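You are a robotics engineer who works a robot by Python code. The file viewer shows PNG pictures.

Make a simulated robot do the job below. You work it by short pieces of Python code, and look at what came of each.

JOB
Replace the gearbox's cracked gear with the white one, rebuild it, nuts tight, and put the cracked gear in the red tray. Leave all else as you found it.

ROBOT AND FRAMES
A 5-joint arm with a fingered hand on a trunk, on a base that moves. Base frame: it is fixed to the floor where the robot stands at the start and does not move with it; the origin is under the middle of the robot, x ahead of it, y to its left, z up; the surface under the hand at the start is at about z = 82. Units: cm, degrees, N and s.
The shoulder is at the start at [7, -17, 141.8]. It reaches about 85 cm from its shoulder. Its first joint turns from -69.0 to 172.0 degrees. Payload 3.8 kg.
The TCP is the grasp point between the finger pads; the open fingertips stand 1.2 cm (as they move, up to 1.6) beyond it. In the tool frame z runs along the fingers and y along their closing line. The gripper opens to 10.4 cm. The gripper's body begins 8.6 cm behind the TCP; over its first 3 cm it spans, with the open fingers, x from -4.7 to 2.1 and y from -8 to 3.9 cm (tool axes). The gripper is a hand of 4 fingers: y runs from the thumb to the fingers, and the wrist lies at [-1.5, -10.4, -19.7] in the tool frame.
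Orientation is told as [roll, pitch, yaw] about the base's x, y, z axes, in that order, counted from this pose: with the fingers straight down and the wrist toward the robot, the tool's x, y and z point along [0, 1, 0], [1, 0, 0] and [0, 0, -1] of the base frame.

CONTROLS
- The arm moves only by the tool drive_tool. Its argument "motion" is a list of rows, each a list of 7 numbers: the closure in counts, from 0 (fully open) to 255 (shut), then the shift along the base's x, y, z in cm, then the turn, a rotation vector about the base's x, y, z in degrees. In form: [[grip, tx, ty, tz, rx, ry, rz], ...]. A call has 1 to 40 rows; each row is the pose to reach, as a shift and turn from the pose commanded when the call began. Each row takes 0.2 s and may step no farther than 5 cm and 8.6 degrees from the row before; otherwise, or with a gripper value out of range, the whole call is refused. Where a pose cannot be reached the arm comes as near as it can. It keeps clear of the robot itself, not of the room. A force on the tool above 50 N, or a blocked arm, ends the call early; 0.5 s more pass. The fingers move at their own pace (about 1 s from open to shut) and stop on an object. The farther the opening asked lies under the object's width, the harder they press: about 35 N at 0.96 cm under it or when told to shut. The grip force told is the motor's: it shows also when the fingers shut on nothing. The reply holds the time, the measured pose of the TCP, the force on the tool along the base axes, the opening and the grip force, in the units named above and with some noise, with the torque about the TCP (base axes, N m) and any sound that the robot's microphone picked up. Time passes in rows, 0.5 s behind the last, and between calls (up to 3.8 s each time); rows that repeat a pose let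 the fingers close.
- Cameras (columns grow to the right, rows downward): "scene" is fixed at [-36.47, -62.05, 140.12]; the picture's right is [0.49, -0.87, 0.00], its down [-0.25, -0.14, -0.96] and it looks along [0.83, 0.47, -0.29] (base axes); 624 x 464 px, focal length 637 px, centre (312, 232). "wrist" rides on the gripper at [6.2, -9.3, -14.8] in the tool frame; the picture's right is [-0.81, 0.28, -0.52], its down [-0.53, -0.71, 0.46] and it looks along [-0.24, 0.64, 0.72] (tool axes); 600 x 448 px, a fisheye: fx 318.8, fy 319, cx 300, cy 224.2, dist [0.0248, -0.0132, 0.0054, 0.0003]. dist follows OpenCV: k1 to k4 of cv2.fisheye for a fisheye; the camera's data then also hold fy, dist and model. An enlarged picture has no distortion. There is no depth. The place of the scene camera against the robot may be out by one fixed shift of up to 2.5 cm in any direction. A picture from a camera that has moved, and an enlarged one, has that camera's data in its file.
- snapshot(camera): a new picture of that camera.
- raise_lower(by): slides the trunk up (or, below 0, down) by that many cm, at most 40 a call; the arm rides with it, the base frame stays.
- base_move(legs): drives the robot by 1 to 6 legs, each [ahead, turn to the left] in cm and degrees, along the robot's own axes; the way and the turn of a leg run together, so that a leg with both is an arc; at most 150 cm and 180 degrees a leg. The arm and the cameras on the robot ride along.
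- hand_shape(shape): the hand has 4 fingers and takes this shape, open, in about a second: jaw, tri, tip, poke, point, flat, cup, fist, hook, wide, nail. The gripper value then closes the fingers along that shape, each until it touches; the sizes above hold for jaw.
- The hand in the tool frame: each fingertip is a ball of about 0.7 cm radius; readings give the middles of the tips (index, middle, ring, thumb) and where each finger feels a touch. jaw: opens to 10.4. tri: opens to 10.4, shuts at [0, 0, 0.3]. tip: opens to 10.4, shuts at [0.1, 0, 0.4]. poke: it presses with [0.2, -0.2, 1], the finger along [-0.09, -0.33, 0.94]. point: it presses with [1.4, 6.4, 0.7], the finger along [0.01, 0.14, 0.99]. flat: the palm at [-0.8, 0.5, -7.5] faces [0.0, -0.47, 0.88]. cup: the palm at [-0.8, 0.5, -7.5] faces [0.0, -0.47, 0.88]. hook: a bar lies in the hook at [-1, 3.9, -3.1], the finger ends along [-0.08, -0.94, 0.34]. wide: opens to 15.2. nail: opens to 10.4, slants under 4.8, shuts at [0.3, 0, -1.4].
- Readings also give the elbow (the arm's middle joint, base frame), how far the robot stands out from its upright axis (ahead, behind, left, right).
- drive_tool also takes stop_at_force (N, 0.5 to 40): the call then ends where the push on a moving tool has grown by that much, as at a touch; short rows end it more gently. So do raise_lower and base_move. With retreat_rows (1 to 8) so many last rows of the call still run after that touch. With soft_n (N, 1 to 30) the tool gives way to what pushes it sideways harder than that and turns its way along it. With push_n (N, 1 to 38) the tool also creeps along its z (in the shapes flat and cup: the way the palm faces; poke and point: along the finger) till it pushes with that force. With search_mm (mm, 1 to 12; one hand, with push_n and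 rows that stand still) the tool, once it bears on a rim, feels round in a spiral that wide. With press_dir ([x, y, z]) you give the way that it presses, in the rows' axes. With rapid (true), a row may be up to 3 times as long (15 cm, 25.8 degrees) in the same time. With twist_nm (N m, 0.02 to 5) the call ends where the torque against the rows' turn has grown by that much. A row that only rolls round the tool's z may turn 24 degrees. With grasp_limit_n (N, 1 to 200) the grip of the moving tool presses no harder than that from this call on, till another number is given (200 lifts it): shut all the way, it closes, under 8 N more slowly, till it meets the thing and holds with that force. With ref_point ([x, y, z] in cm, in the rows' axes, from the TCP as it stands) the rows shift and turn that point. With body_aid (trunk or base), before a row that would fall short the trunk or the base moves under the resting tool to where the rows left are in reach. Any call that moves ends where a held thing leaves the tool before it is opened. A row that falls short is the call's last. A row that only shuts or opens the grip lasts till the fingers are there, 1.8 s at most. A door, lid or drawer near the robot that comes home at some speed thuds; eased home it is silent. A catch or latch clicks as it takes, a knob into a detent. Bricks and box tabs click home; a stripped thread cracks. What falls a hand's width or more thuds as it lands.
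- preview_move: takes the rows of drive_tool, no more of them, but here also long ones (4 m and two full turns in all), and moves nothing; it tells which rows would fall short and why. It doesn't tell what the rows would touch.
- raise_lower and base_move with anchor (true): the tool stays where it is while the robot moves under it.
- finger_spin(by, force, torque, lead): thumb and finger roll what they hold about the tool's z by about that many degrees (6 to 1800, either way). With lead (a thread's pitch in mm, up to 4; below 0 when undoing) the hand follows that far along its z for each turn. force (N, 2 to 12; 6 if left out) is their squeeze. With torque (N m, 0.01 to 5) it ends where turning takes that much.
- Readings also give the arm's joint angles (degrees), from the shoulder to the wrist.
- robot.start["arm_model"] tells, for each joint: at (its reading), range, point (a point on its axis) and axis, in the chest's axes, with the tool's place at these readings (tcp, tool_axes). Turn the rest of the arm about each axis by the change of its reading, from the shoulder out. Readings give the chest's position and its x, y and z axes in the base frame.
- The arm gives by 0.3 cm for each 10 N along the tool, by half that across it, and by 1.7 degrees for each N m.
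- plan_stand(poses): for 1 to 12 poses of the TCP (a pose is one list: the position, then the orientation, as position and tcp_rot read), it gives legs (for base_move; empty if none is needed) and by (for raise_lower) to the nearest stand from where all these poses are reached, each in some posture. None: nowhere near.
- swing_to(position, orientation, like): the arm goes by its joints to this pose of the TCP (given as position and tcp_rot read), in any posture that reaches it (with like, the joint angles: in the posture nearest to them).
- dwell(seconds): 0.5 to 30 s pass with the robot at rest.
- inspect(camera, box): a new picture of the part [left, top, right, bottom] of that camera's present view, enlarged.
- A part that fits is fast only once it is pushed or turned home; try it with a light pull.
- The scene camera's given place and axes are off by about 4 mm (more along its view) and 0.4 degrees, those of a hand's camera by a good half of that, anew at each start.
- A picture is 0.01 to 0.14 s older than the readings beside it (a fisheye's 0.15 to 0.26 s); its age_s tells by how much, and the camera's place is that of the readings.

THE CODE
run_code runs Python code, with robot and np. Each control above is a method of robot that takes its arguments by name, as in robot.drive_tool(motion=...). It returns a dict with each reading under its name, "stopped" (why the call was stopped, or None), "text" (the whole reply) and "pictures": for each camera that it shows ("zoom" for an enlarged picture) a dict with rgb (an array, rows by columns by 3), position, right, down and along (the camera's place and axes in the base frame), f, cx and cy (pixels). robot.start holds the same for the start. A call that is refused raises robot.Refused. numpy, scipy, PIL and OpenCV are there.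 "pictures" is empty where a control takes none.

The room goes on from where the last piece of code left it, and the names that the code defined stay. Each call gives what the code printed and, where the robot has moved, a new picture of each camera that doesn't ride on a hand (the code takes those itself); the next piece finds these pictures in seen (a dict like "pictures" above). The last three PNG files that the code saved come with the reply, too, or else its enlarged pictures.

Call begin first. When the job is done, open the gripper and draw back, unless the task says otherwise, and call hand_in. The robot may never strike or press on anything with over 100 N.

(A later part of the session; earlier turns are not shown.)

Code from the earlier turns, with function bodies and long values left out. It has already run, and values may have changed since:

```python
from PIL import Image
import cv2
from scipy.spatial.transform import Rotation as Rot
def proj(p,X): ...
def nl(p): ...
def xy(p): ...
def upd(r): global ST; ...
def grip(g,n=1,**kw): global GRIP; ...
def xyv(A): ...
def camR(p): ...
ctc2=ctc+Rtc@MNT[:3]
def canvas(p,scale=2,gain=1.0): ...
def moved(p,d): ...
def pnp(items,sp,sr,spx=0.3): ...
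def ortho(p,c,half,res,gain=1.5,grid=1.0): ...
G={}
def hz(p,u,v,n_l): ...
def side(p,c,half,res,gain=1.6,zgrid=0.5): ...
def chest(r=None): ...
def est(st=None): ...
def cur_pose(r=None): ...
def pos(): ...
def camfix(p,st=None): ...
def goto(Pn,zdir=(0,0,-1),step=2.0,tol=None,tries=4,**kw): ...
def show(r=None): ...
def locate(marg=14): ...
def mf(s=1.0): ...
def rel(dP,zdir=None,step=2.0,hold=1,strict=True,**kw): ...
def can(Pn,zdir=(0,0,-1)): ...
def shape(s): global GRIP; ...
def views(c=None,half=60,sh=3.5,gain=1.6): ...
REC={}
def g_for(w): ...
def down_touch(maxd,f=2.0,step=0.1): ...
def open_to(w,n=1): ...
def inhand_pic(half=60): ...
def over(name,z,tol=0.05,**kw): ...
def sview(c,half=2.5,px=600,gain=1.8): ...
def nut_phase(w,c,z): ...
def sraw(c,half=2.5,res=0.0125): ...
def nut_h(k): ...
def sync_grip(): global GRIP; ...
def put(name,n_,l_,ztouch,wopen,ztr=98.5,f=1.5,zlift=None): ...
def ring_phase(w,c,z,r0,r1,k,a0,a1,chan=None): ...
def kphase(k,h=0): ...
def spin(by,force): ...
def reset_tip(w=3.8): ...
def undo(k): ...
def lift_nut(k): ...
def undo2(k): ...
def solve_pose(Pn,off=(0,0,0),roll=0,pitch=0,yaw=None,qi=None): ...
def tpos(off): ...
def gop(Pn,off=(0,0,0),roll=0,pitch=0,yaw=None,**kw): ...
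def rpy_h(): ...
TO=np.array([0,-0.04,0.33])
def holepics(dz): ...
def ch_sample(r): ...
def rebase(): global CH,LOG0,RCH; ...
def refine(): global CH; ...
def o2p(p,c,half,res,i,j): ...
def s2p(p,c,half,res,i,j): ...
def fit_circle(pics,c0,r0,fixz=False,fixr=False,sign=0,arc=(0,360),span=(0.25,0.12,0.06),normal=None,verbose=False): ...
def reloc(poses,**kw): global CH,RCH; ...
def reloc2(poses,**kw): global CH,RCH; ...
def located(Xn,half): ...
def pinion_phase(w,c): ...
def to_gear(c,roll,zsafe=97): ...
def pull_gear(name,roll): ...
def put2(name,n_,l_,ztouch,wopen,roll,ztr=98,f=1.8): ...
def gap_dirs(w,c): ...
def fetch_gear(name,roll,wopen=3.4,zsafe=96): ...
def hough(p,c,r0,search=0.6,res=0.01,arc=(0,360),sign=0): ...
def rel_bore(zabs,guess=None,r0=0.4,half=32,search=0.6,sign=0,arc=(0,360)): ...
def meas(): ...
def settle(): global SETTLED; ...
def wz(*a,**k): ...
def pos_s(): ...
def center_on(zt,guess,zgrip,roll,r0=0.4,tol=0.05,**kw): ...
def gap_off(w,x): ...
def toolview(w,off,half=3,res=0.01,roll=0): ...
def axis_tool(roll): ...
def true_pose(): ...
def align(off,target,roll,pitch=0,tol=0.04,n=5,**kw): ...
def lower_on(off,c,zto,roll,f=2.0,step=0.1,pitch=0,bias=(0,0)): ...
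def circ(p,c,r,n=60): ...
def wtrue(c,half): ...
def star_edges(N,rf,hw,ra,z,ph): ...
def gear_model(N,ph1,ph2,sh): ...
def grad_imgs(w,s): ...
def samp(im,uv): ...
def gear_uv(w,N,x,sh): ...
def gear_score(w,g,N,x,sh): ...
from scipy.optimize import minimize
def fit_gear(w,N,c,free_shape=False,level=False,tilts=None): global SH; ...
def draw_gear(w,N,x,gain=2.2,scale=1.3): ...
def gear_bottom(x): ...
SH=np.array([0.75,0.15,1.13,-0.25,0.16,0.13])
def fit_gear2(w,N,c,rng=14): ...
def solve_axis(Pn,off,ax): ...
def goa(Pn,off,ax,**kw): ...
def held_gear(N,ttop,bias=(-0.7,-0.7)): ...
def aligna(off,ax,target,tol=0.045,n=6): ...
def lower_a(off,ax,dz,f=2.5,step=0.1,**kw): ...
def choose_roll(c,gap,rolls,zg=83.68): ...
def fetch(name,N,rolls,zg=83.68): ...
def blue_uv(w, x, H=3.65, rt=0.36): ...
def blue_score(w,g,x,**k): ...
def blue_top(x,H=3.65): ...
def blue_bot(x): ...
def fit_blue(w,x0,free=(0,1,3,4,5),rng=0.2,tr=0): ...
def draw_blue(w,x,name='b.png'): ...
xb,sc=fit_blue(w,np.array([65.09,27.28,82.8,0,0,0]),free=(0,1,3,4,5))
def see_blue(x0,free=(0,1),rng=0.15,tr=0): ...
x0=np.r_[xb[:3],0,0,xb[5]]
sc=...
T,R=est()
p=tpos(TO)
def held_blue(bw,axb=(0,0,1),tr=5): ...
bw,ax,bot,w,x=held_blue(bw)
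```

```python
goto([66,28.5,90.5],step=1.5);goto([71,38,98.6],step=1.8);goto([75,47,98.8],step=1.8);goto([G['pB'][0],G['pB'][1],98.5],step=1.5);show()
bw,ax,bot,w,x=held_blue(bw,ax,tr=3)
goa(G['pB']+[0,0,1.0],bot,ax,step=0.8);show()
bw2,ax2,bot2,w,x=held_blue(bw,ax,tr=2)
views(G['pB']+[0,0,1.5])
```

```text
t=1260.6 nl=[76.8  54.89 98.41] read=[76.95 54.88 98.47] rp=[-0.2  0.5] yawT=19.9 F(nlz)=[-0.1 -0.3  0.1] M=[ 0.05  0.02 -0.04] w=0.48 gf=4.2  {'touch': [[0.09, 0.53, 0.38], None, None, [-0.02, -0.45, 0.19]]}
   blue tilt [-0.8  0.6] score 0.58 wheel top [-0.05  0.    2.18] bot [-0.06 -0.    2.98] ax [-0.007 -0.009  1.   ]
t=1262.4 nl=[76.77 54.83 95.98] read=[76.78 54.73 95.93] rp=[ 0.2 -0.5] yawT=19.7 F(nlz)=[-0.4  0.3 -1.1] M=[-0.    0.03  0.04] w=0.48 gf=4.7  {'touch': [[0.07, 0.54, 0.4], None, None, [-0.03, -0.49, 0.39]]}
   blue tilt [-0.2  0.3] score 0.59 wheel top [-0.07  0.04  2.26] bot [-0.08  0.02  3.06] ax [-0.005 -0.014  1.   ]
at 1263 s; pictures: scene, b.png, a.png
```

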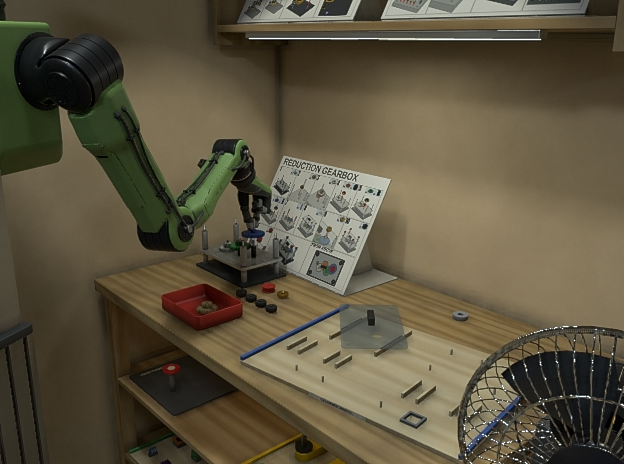

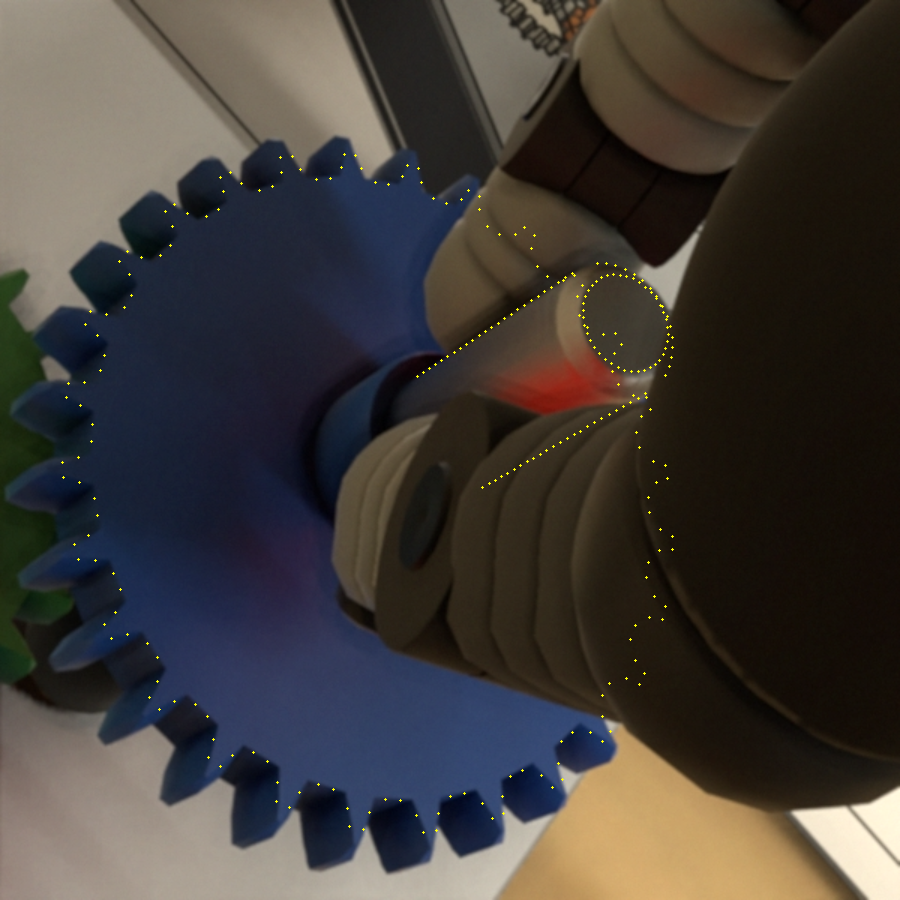

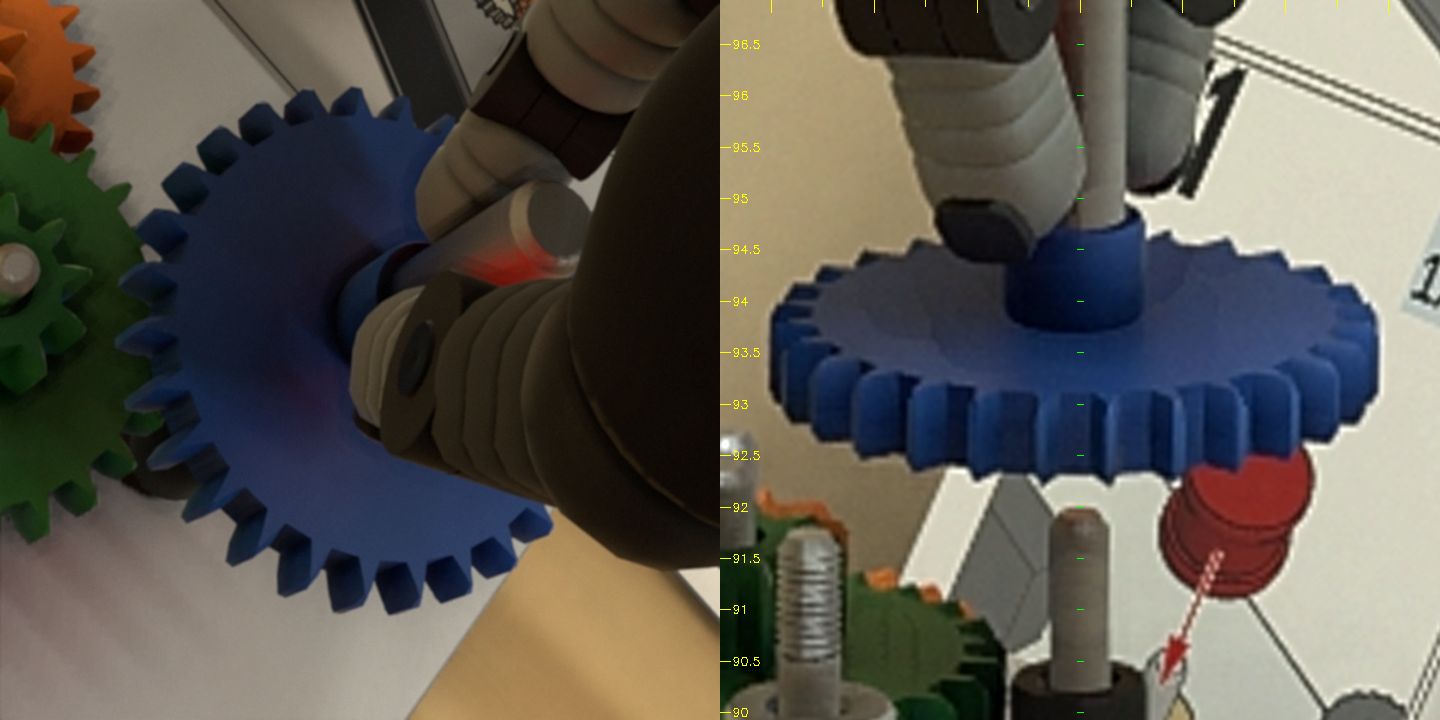

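```python
bot=np.array([-0.03,-0.04,2.92]);ax=np.array([-0.005,-0.012,1.]);ax/=np.linalg.norm(ax)
goa(G['pB']+[0,0,0.45],bot,ax,step=0.3)
e=aligna(bot,ax,G['pB']+[0,0,0.35]);show()
s0=sview(G['pB']+[0,0,0.8],3.5)
r=lower_a(bot,ax,1.0,f=1.8,step=0.07)
s1=sview(G['pB']+[0,0,0.8],3.5)
Image.fromarray(np.hstack([s0,s1])).save('c.png')
views(G['pB']+[-1,1,0])
```

```text
err [-0.043  0.011 -0.033] fk-map [-0.048  0.025  0.02 ]
t=1264.6 nl=[76.74 54.91 95.25] read=[76.74 54.84 95.19] rp=[ 0.4 -0.9] yawT=19.7 F(nlz)=[-0.4 -0.   0.2] M=[ 0.   -0.01  0.  ] w=0.48 gf=4.2  {'mean force': [-0.38, -0.43, -0.23], 'touch': [[0.04, 0.54, 0.33], None, None, [0.03, -0.54, 0.29]]}
t=1267.6 nl=[76.72 54.83 94.28] read=[76.72 54.87 94.28] rp=[ 0.3 -0.4] yawT=19.8 F(nlz)=[ 0.7 -0.3  0.1] M=[ 0.   -0.01  0.01] w=0.48 gf=4.5  {'touch': [[0.17, 0.51, 0.41], None, None, [-0.04, -0.54, 0.34]]}
   bottom [76.7  54.81 91.36]
at 1268 s; pictures: scene, c.png, a.png
```

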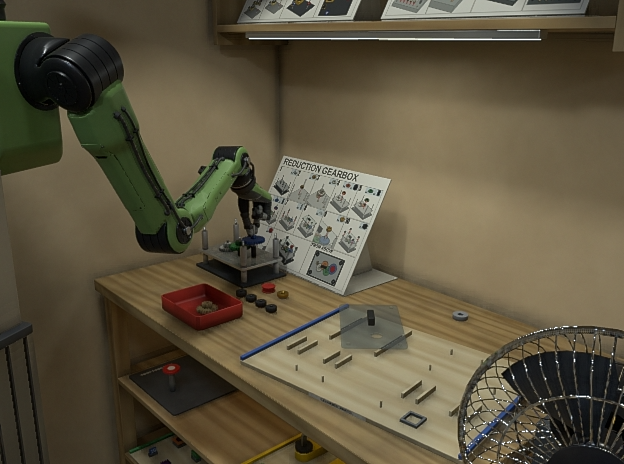

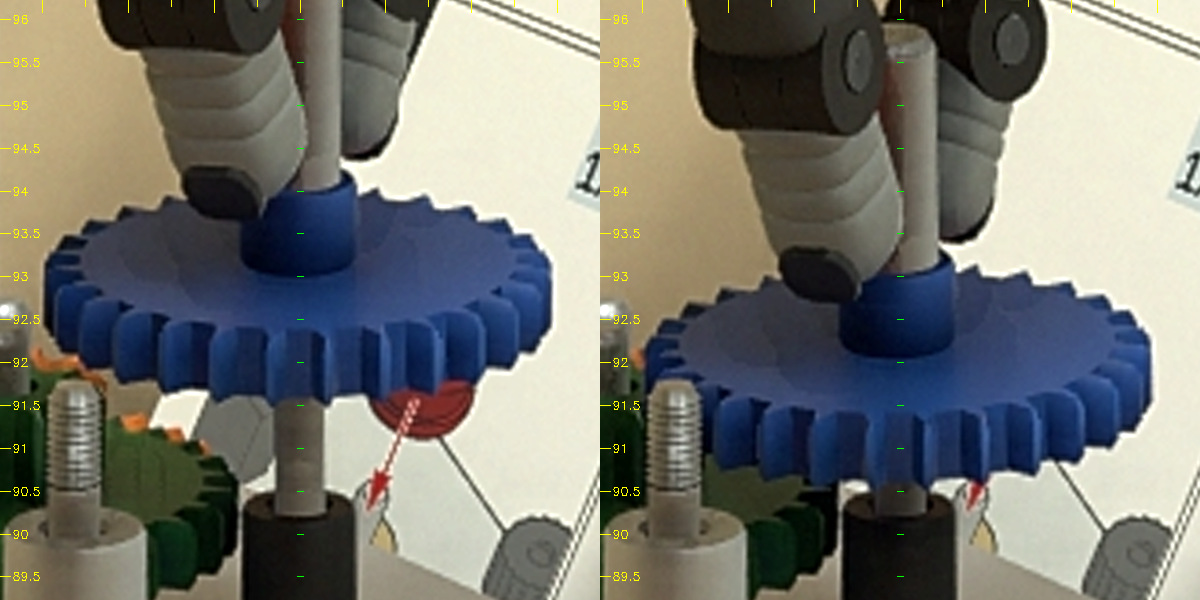

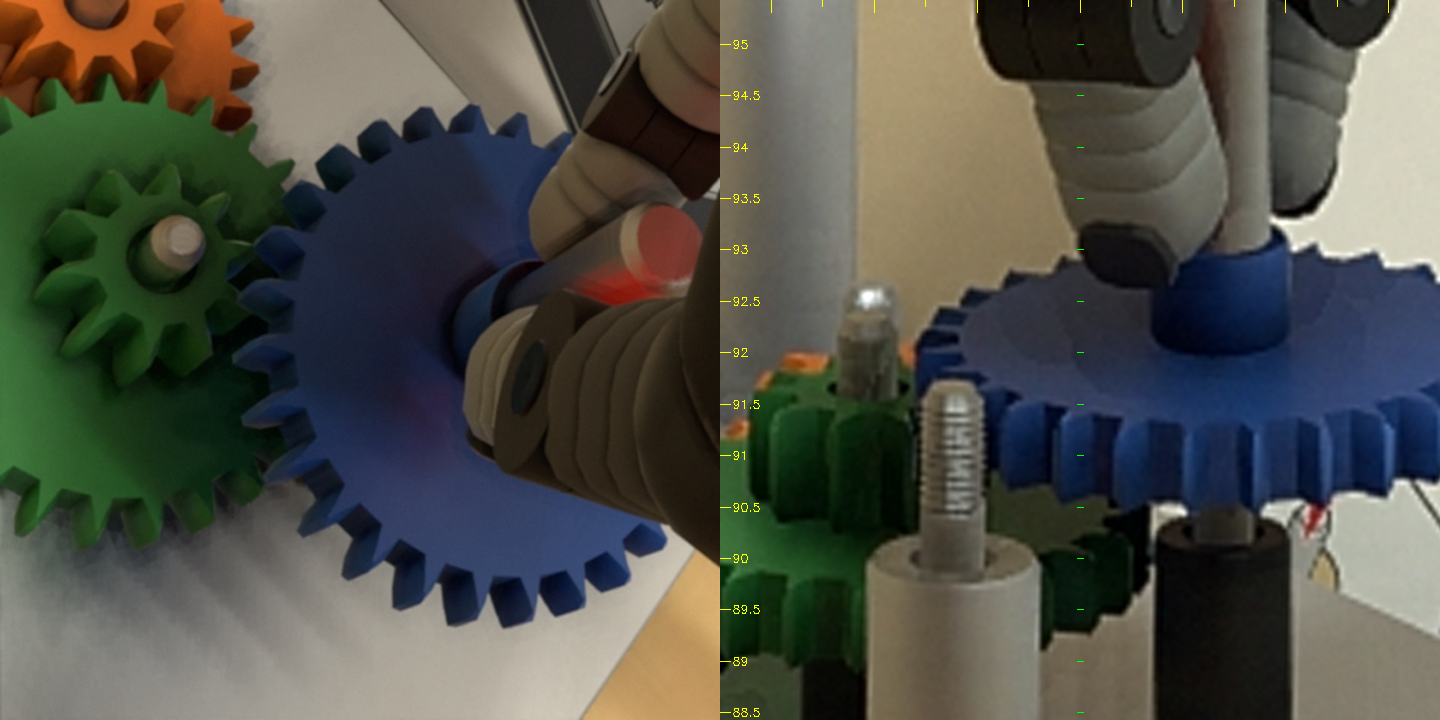

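```python
r=lower_a(bot,ax,tpos(bot)[2]-90.33,f=1.5,step=0.06)
print(r['stopped'],mf(0.6))
views(G['pB']+[-1,1,0])
```

```text
t=1270.5 nl=[76.77 54.84 93.98] read=[76.76 54.84 93.88] rp=[ 0.3 -0.6] yawT=19.8 F(nlz)=[ 1.2 -0.2  0.2] M=[-0.01  0.03  0.  ] w=0.42 gf=4.5 STOP: stopped in row 9: the force on the tool changed by as much as was asked; the commanded pose now lies on the row's line, as far along as the tool got {'touch': [[0.01, 0.47, 0.46], None, None, [0.09, -0.55, 0.18]], 'stopped in row 9': "the force on the tool changed by as much as was asked; the commanded pose now lies on the row's line, as far along as the tool got"}
   bottom [76.77 54.82 91.06]
stopped in row 9: the force on the tool changed by as much as was asked; the commanded pose now lies on the row's line, as far along as the tool got [ 0.781 -0.679  0.43 ]
at 1272 s; pictures: scene, a.png
```

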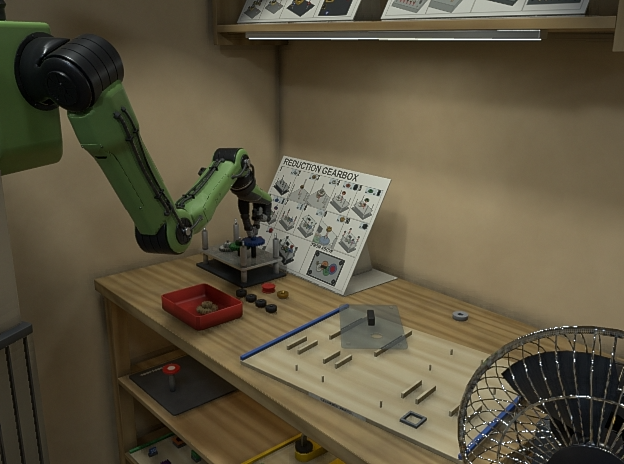

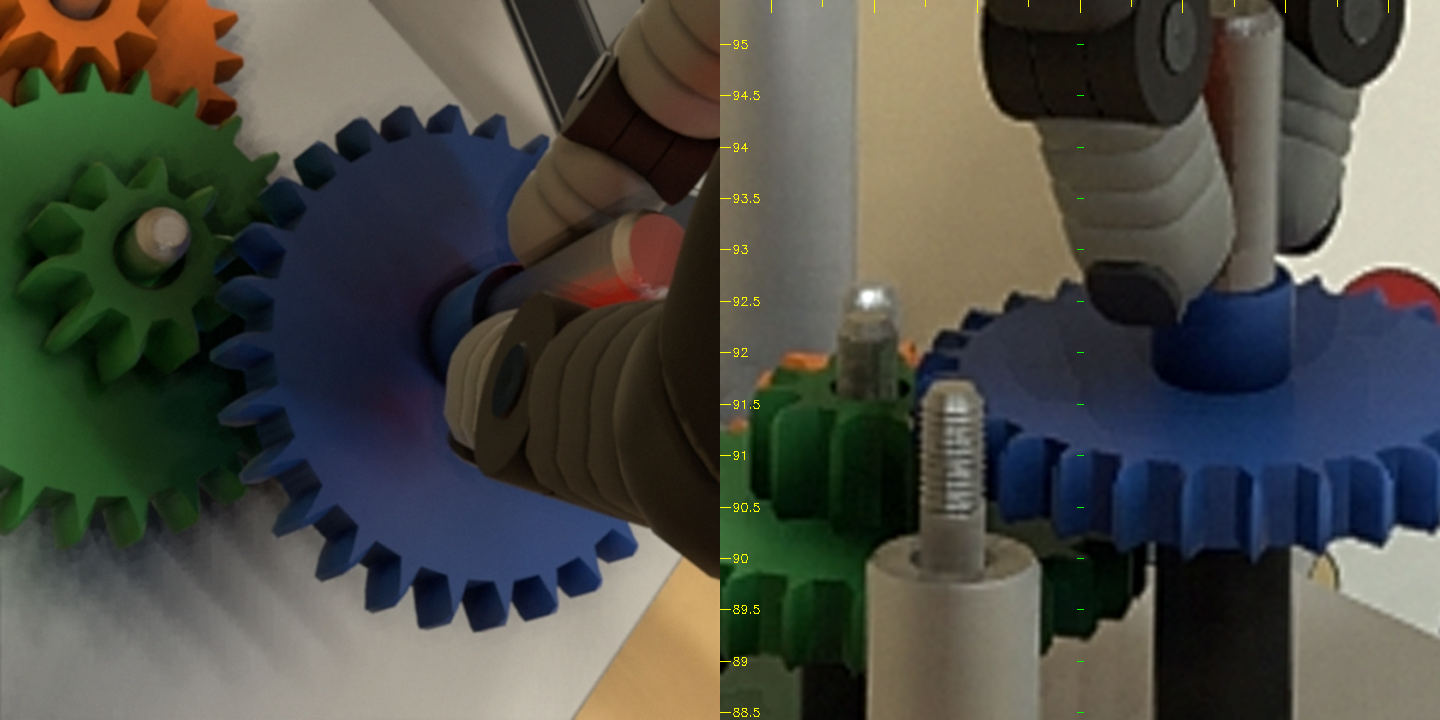

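```python
open_to(2.0,2);show()
s0=sview(G['pB']+[0,0,0.8],3.5)
w,x,sc,T,R=see_blue(np.r_[G['pB'][:2],91.95,0,0,0],free=(0,1,2,3,4,5),tr=3);print(x,sc)
wg=wz([74.82,58.19,91.25],50);T,R=est();wg.update(position=T+R@ctc2)
xg,scg=fit_gear(wg,26,np.array([74.82,58.19,91.25]),level=True);print(xg,scg)
d=G['pG']-G['pB'];a=np.degrees(np.arctan2(d[1],d[0]))
print('line',a,'blue tooth off (pitch frac)',((x[5]-a)%(360/28))/(360/28),'green',((xg[5]-a-180)%36)/36)
Image.fromarray(s0).save('c.png')
```

```text
t=1273.3 nl=[76.65 54.89 93.93] read=[76.68 54.84 93.78] rp=[ 0.4 -0.5] yawT=19.8 F(nlz)=[ 0.3 -0.3  0.7] M=[ 0.01 -0.02  0.05] w=1.94 gf=0.1  {'mean force': [0.09, -0.55, 0.12]}
[76.487 54.902 91.987 -0.802  3.703  7.792] 0.3214257425507021
[74.792 58.202 91.25   0.     0.     3.781 11.735] 0.5860206546620524
line 120.32116593980999 blue tooth off (pitch frac) 0.2477497255296508 green 0.762780108972
at 1274 s; pictures: scene, c.png
```

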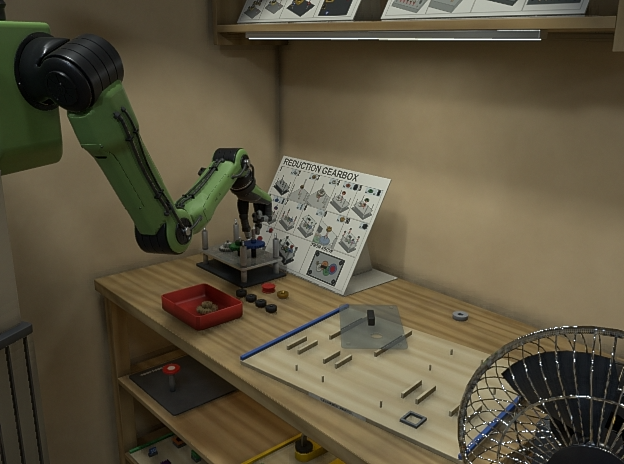

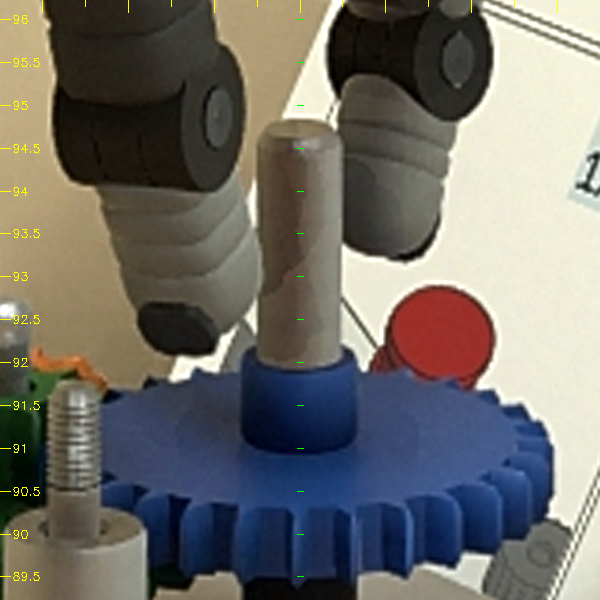

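```python
open_to(2.8,1)
p=tpos(TO);gop(p+[0,0,3],TO,roll=0,step=0.6);gop([79,55,100],TO,roll=0,step=1.5);show()
w=wz([75.8,60,90],105);s=sview([75.8,59.5,90.5],6.5,px=760)
Image.fromarray(np.hstack([cv2.resize(canvas(w,1.2,1.6),(760,760)),s])).save('a.png')
print(REC['cover'].keys());
for k,v in REC['cover'].items(): print(k,type(v), (list(v.keys()) if isinstance(v,dict) else ([type(u) for u in v] if isinstance(v,(list,tuple)) else v)))
```

```text
t=1281.7 nl=[ 79.03  55.07 100.43] read=[ 78.92  55.07 100.44] rp=[ 0.1 -0. ] yawT=18.2 F(nlz)=[-1.2 -0.6  0.5] M=[-0.    0.01 -0.01] w=2.59 gf=0.0  
dict_keys(['p', 'q', 'rpy', 'w', 'R', 'T', 'wide', 'h06', 'h21', 's21', 'w21', 'put'])
p <class 'numpy.ndarray'> [75.935 60.701 93.863]
q <class 'numpy.ndarray'> [ 20.3   0.4  90.9 -68.6  34.8]
rpy <class 'numpy.ndarray'> [-22.38  -0.24   0.28]
w <class 'dict'> ['position', 'right', 'down', 'along', 'f', 'cx', 'cy', 'age_s', 'rgb', 'st']
R <class 'numpy.ndarray'> [[ 0.302  0.945  0.129]
 [ 0.874 -0.328  0.358]
 [ 0.381  0.004 -0.925]]
T <class 'numpy.ndarray'> [91.809 31.82  94.168]
wide <class 'dict'> ['position', 'right', 'down', 'along', 'f', 'cx', 'cy', 'age_s', 'rgb', 'st']
h06 <class 'tuple'> [<class 'list'>, <class 'numpy.ndarray'>, <class 'numpy.ndarray'>]
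h21 <class 'tuple'> [<class 'list'>, <class 'numpy.ndarray'>, <class 'numpy.ndarray'>]
s21 <class 'dict'> ['position', 'right', 'down', 'along', 'f', 'cx', 'cy', 'age_s', 'rgb', 'st']
w21 <class 'dict'> ['position', 'right', 'down', 'along', 'f', 'cx', 'cy', 'age_s', 'rgb', 'st']
put <class 'dict'> ['p', 'rpy', 'w', 'wide', 'open']
at 1282 s; pictures: scene, a.png
```

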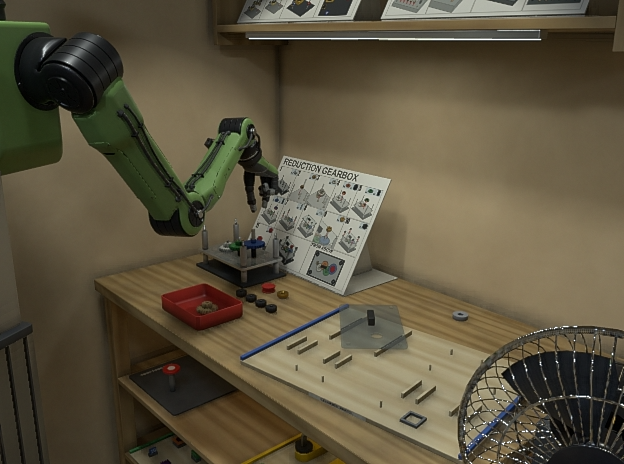

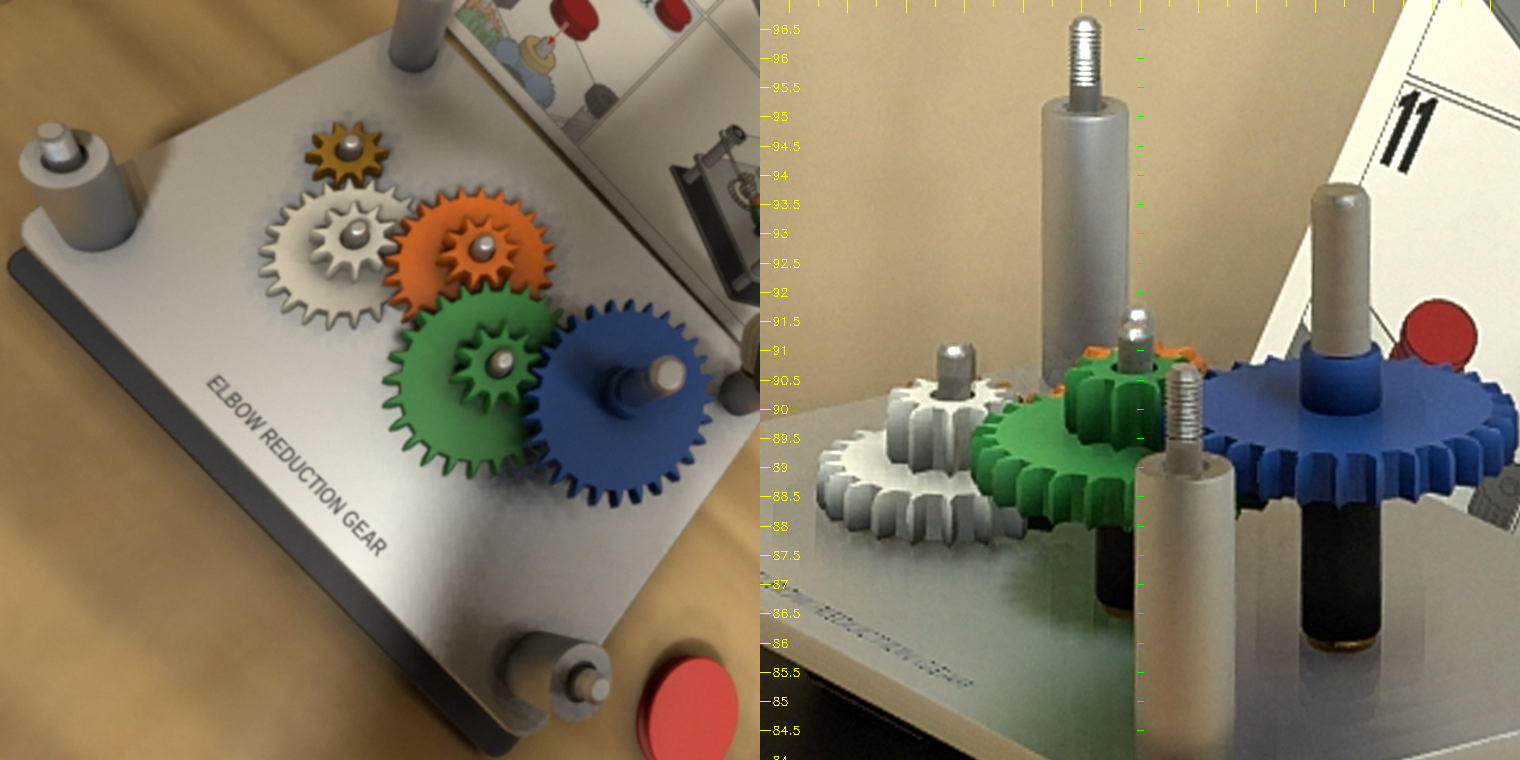

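```python
print(REC['cover']['put']['p'],REC['cover']['put']['rpy'])
gop([75.94,60.70,100],TO,roll=-22.38,pitch=-0.24,step=1.5);show()
shape('tri');open_to(3.0,2)
r=upd(robot.base_move(legs=[[0,-41.8]]));print(r['text'][:300]);rebase();show()
P=REC['cover']['put']
ims=[cv2.resize(canvas(v,1.2,1.5),(560,560)) for v in (REC['cover']['w'],P['w'],P['open']) if isinstance(v,dict)]
Image.fromarray(np.hstack(ims)).save('a.png')
```

```text
[75.822 12.231 85.565] [-22.34  -0.3  -43.42]
t=1284.4 nl=[ 76.07  60.5  100.26] read=[ 76.09  60.62 100.22] rp=[22.2 -0.1] yawT=-0.0 F(nlz)=[0.7 0.4 0.3] M=[ 0.01 -0.02 -0.03] w=2.59 gf=0.0  
time_s: 1290.0
position: [72.24, -9.45, 100.29]
tcp_rot: [22.3, 0.0, -61.3]
force: [-0.2, 0.5, -0.2]
ft_torque: [0.04, -0.04, -0.02]
grip_width: 3.11
gripper_force: 0.0
shape: tri
fingertips: [[0.99, 2.25, 0.4], [-0.88, 2.27, 0.4], [-2.53, -0.68, -5.48], [0.04, -2.37, 0.33]]
joint angles: [24.1, 0.9
chest [ 14.037  44.187 135.071] read [ 13.996  44.214 135.18 ] headT -13.807822660727826
t=1290.7 nl=[ 71.28  15.17 100.29] read=[ 71.29  15.17 100.3 ] rp=[22.3 -0.1] yawT=-41.8 F(nlz)=[ 0.  -0.3 -0.3] M=[0.01 0.03 0.  ] w=3.11 gf=0.0  {'mean force': [0.47, 0.13, -0.12]}
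at 1291 s; pictures: scene, a.png
```

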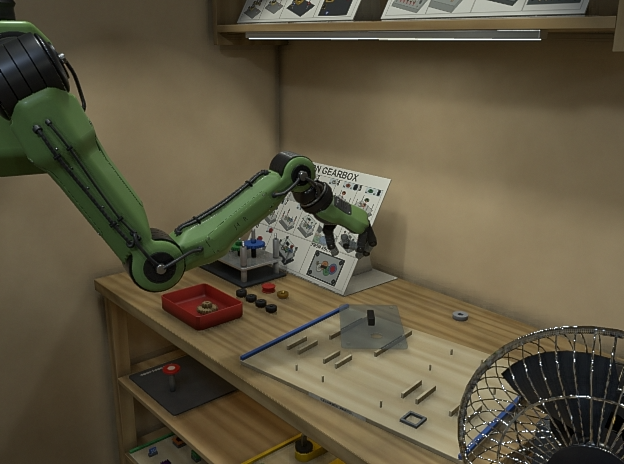

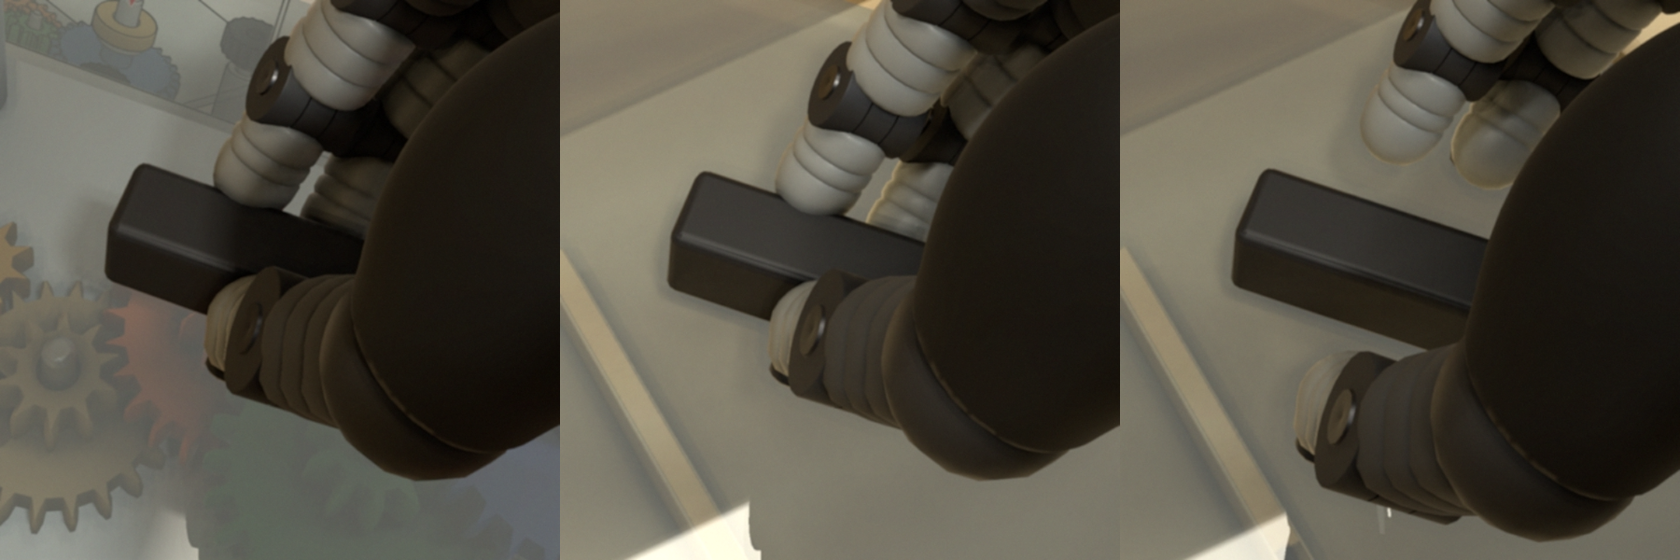

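```python
p0=P['p'];ro,pi,ya=P['rpy']
gop([p0[0],p0[1],94],TO,roll=ro,pitch=pi,step=1.5);show()
gop([p0[0],p0[1],88.5],TO,roll=ro,pitch=pi,step=1.2,hold=2);refine();gop([p0[0],p0[1],88.2],TO,roll=ro,pitch=pi,tol=0.06);show();print(rpy_h())
w=wz(p0,60)
im=canvas(w,1.2,1.5)
# draw the handle as expected
ca,sa=np.cos(np.radians(ya)),np.sin(np.radians(ya))
Image.fromarray(np.hstack([im,sview(p0+[0,0,1],5,720)])).save('a.png')
```

```text
t=1292.3 nl=[75.7  12.22 94.21] read=[75.81 12.13 94.25] rp=[22.2 -0.1] yawT=-43.9 F(nlz)=[-0.8  0.2 -0.4] M=[-0.03  0.01 -0.02] w=3.11 gf=0.1  
chest [ 14.097  44.152 135.074] 3 [0.033 0.05  0.017]
t=1294.5 nl=[75.76 12.1  88.49] read=[75.71 12.1  88.52] rp=[22.1 -0.2] yawT=-43.5 F(nlz)=[-0.9 -0.3  0.3] M=[-0.    0.03 -0.02] w=3.11 gf=0.1  
[-22.1   -0.22 -43.55]
at 1295 s; pictures: scene, a.png
```

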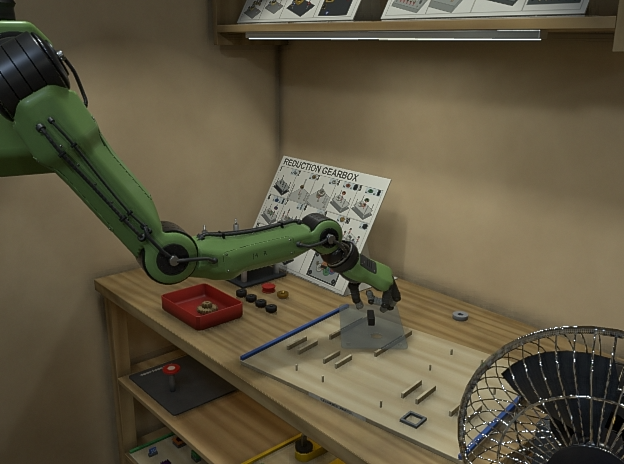

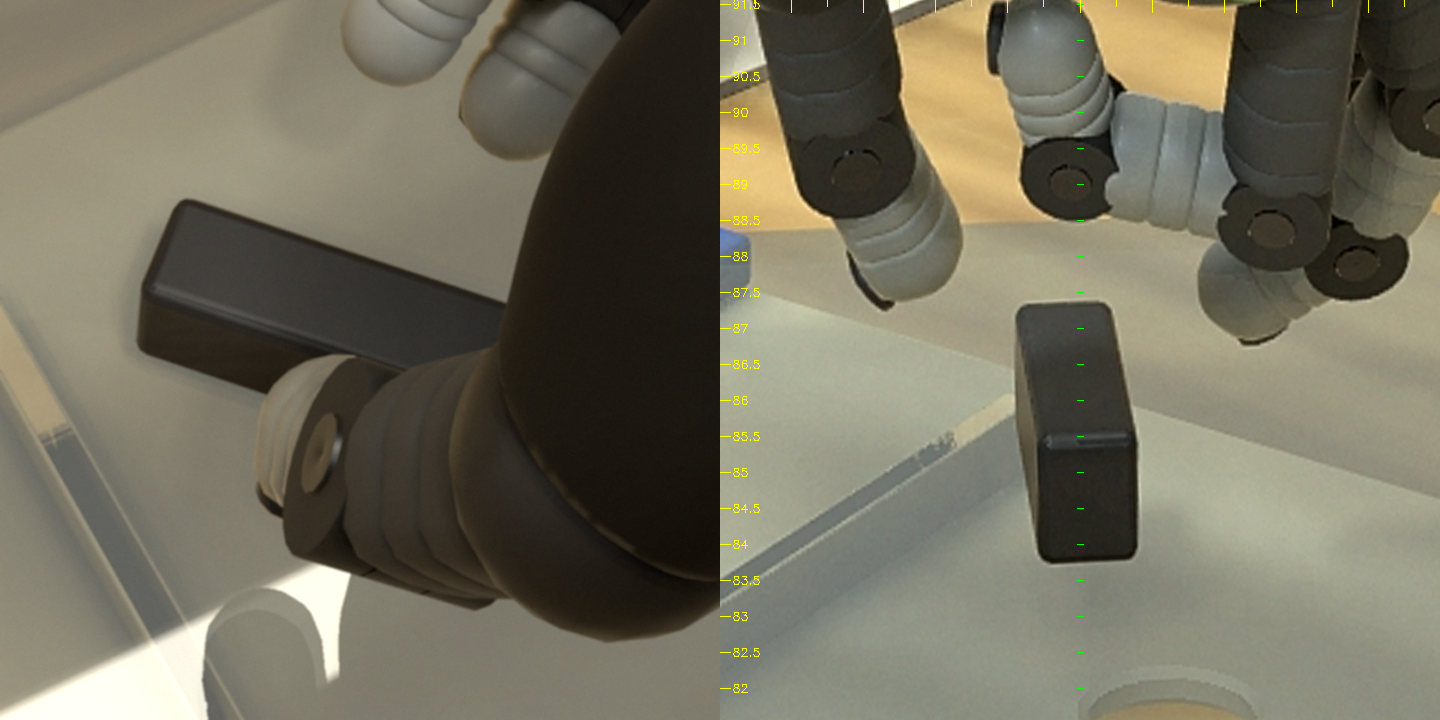

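```python
gop([p0[0],p0[1],85.75],TO,roll=ro,pitch=pi,tol=0.05,step=0.4,stop_at_force=3);show();print(tpos(TO),rpy_h())
w=wz(pos(),60)
print(P['open']['st'] if not isinstance(P['open']['st'],dict) else P['open']['st'].keys())
Image.fromarray(np.hstack([canvas(w,1.2,1.5),canvas(P['open'],1.2,1.5)])).save('a.png')
```

```text
t=1298.4 nl=[75.76 12.14 86.01] read=[75.78 12.19 86.1 ] rp=[22.3 -0.2] yawT=-43.7 F(nlz)=[-0.4 -0.1 -0.7] M=[-0.03 -0.01  0.  ] w=3.11 gf=0.1  
[75.82  12.261 85.702] [-22.35  -0.2  -43.65]
dict_keys(['stopped', 'time_s', 'position', 'tcp_rot', 'force', 'mean force', 'ft_torque', 'grip_width', 'gripper_force', 'shape', 'fingertips', 'touch', 'joint angles', 'elbow', "joints allow a turn about the tool's z of", 'trunk travel left (down, up)', 'robot x, y, heading', 'stands out', 'chest position', 'chest axes'])
at 1299 s; pictures: scene, a.png
```

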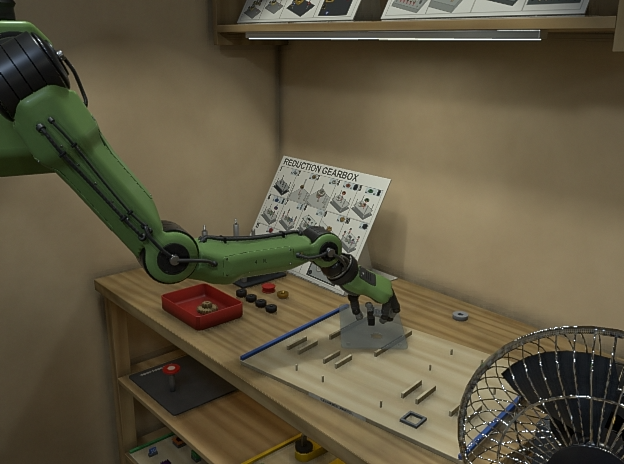

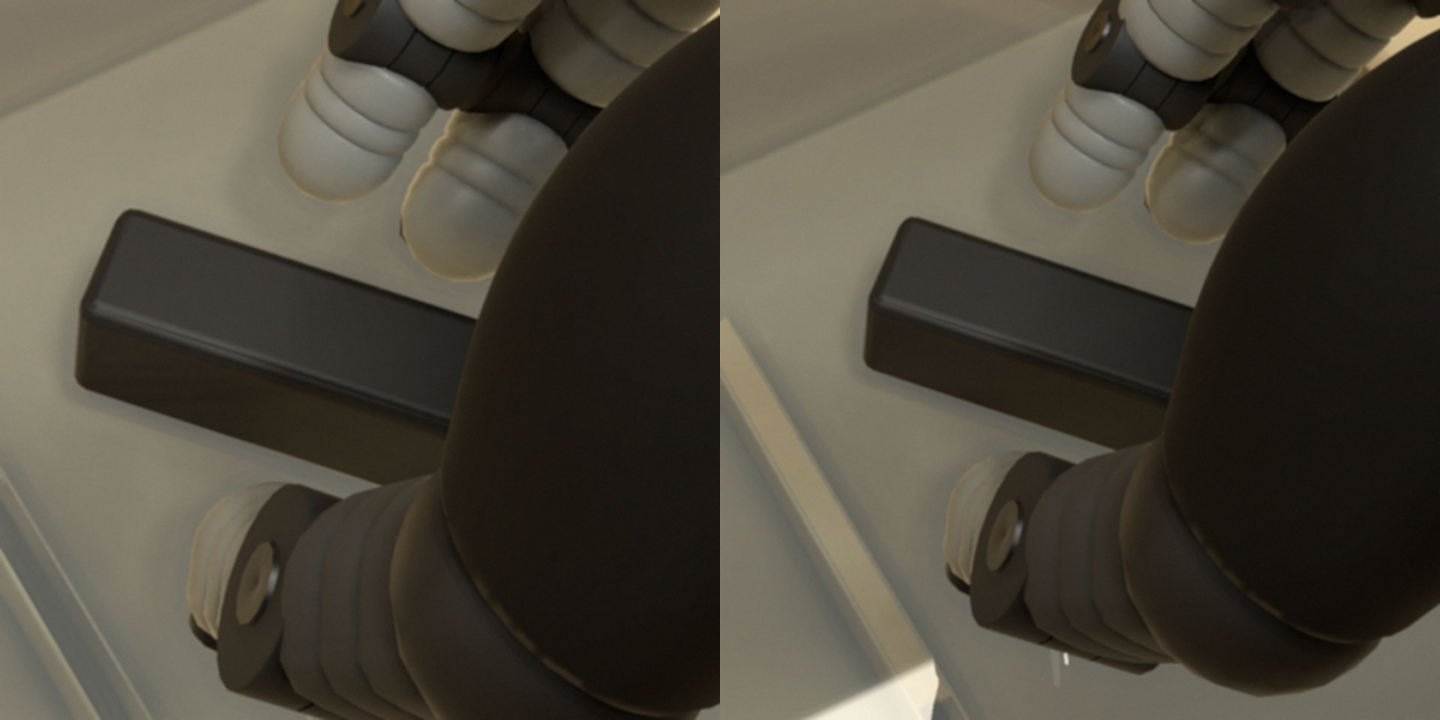

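```python
print(w['f'],P['open']['f'],REC['cover']['w']['f'])
def blend(a,b,name='a.png'):
    A=np.asarray(a['rgb']).astype(np.float32);B=np.asarray(b['rgb']).astype(np.float32)
    ga=cv2.cvtColor(A,cv2.COLOR_RGB2GRAY);gb=cv2.cvtColor(B,cv2.COLOR_RGB2GRAY)
    # register on the thumb base (lower right)
    m=np.zeros(ga.shape,np.uint8);h,w_=ga.shape;m[int(h*.55):,int(w_*.45):]=1;m[:,int(w_*.72):]=1
    M=np.eye(2,3,dtype=np.float32)
    cc,M=cv2.findTransformECC(np.log(ga+8),np.log(gb+8),M,cv2.MOTION_TRANSLATION,(3,200,1e-6),m,5)
    gb=cv2.warpAffine(gb,M,(w_,h),flags=cv2.INTER_LINEAR|cv2.WARP_INVERSE_MAP);print(cc,M[:,2])
    o=np.dstack([ga/ga.mean(),gb/gb.mean(),gb/gb.mean()])*100
    Image.fromarray(cv2.resize(np.clip(o,0,255).astype(np.uint8),None,fx=1.6,fy=1.6)).save(name)
hh=int(round(60*w['f']/P['open']['f']));w=wz(pos(),hh);print(hh,w['f']);blend(w,P['open'])
```

```text
1492.2 1261.0 1261.0
71 1248.1
0.8428272982314785 [12.667 -6.253]
at 1299 s; pictures: a.png
```

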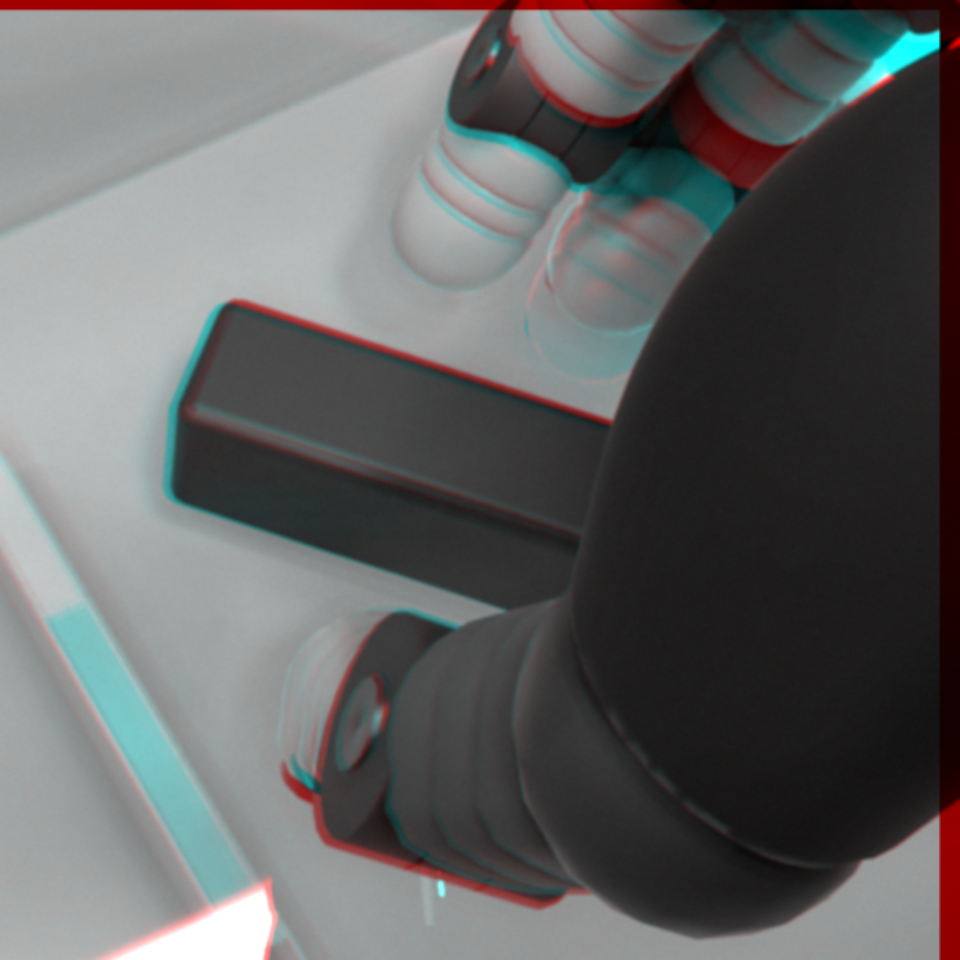

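```python
r=grip(255,4,grasp_limit_n=20);show()
p=tpos(TO);gop(p+[0,0,1.5],TO,roll=ro,pitch=pi,step=0.25);show()
gop(p+[0,0,5],TO,roll=ro,pitch=pi,step=0.7);show();print(mf(0.8))
w=wz(pos(),70);blend(w,REC['cover']['w'])
Image.fromarray(sview(pos()-[0,0,1],13,900)).save('c.png')
```

```text
t=1300.9 nl=[75.76 12.14 85.96] read=[75.79 12.2  86.06] rp=[22.3 -0.2] yawT=-43.7 F(nlz)=[-0.4  0.4 -0.2] M=[-0.01  0.01  0.  ] w=0.96 gf=19.8  {'mean force': [0.06, 0.07, 0.22], 'touch': [[0.83, 0.49, 0.37], [-0.84, 0.64, 0.28], None, [-0.02, -0.82, 0.17]]}
t=1302.6 nl=[75.87 12.17 87.53] read=[75.74 12.24 87.46] rp=[22.4 -0.3] yawT=-43.6 F(nlz)=[ 0.4 -0.4 -2. ] M=[ 0.07 -0.05  0.01] w=0.96 gf=20.0  {'touch': [[0.85, 0.51, 0.36], [-0.82, 0.6, 0.33], None, [-0.02, -0.81, 0.25]]}
t=1304.2 nl=[75.71 12.22 90.93] read=[75.67 12.16 90.89] rp=[22.3 -0.2] yawT=-43.8 F(nlz)=[-0.4  0.6 -2. ] M=[-0.    0.03  0.  ] w=0.96 gf=19.5  {'touch': [[0.8, 0.45, 0.39], [-0.74, 0.64, 0.33], None, [0.0, -0.75, 0.18]]}
[ 0.271  0.074 -1.99 ]
0.9702502007998952 [ 11.589 -22.244]
at 1306 s; pictures: scene, a.png, c.png
```

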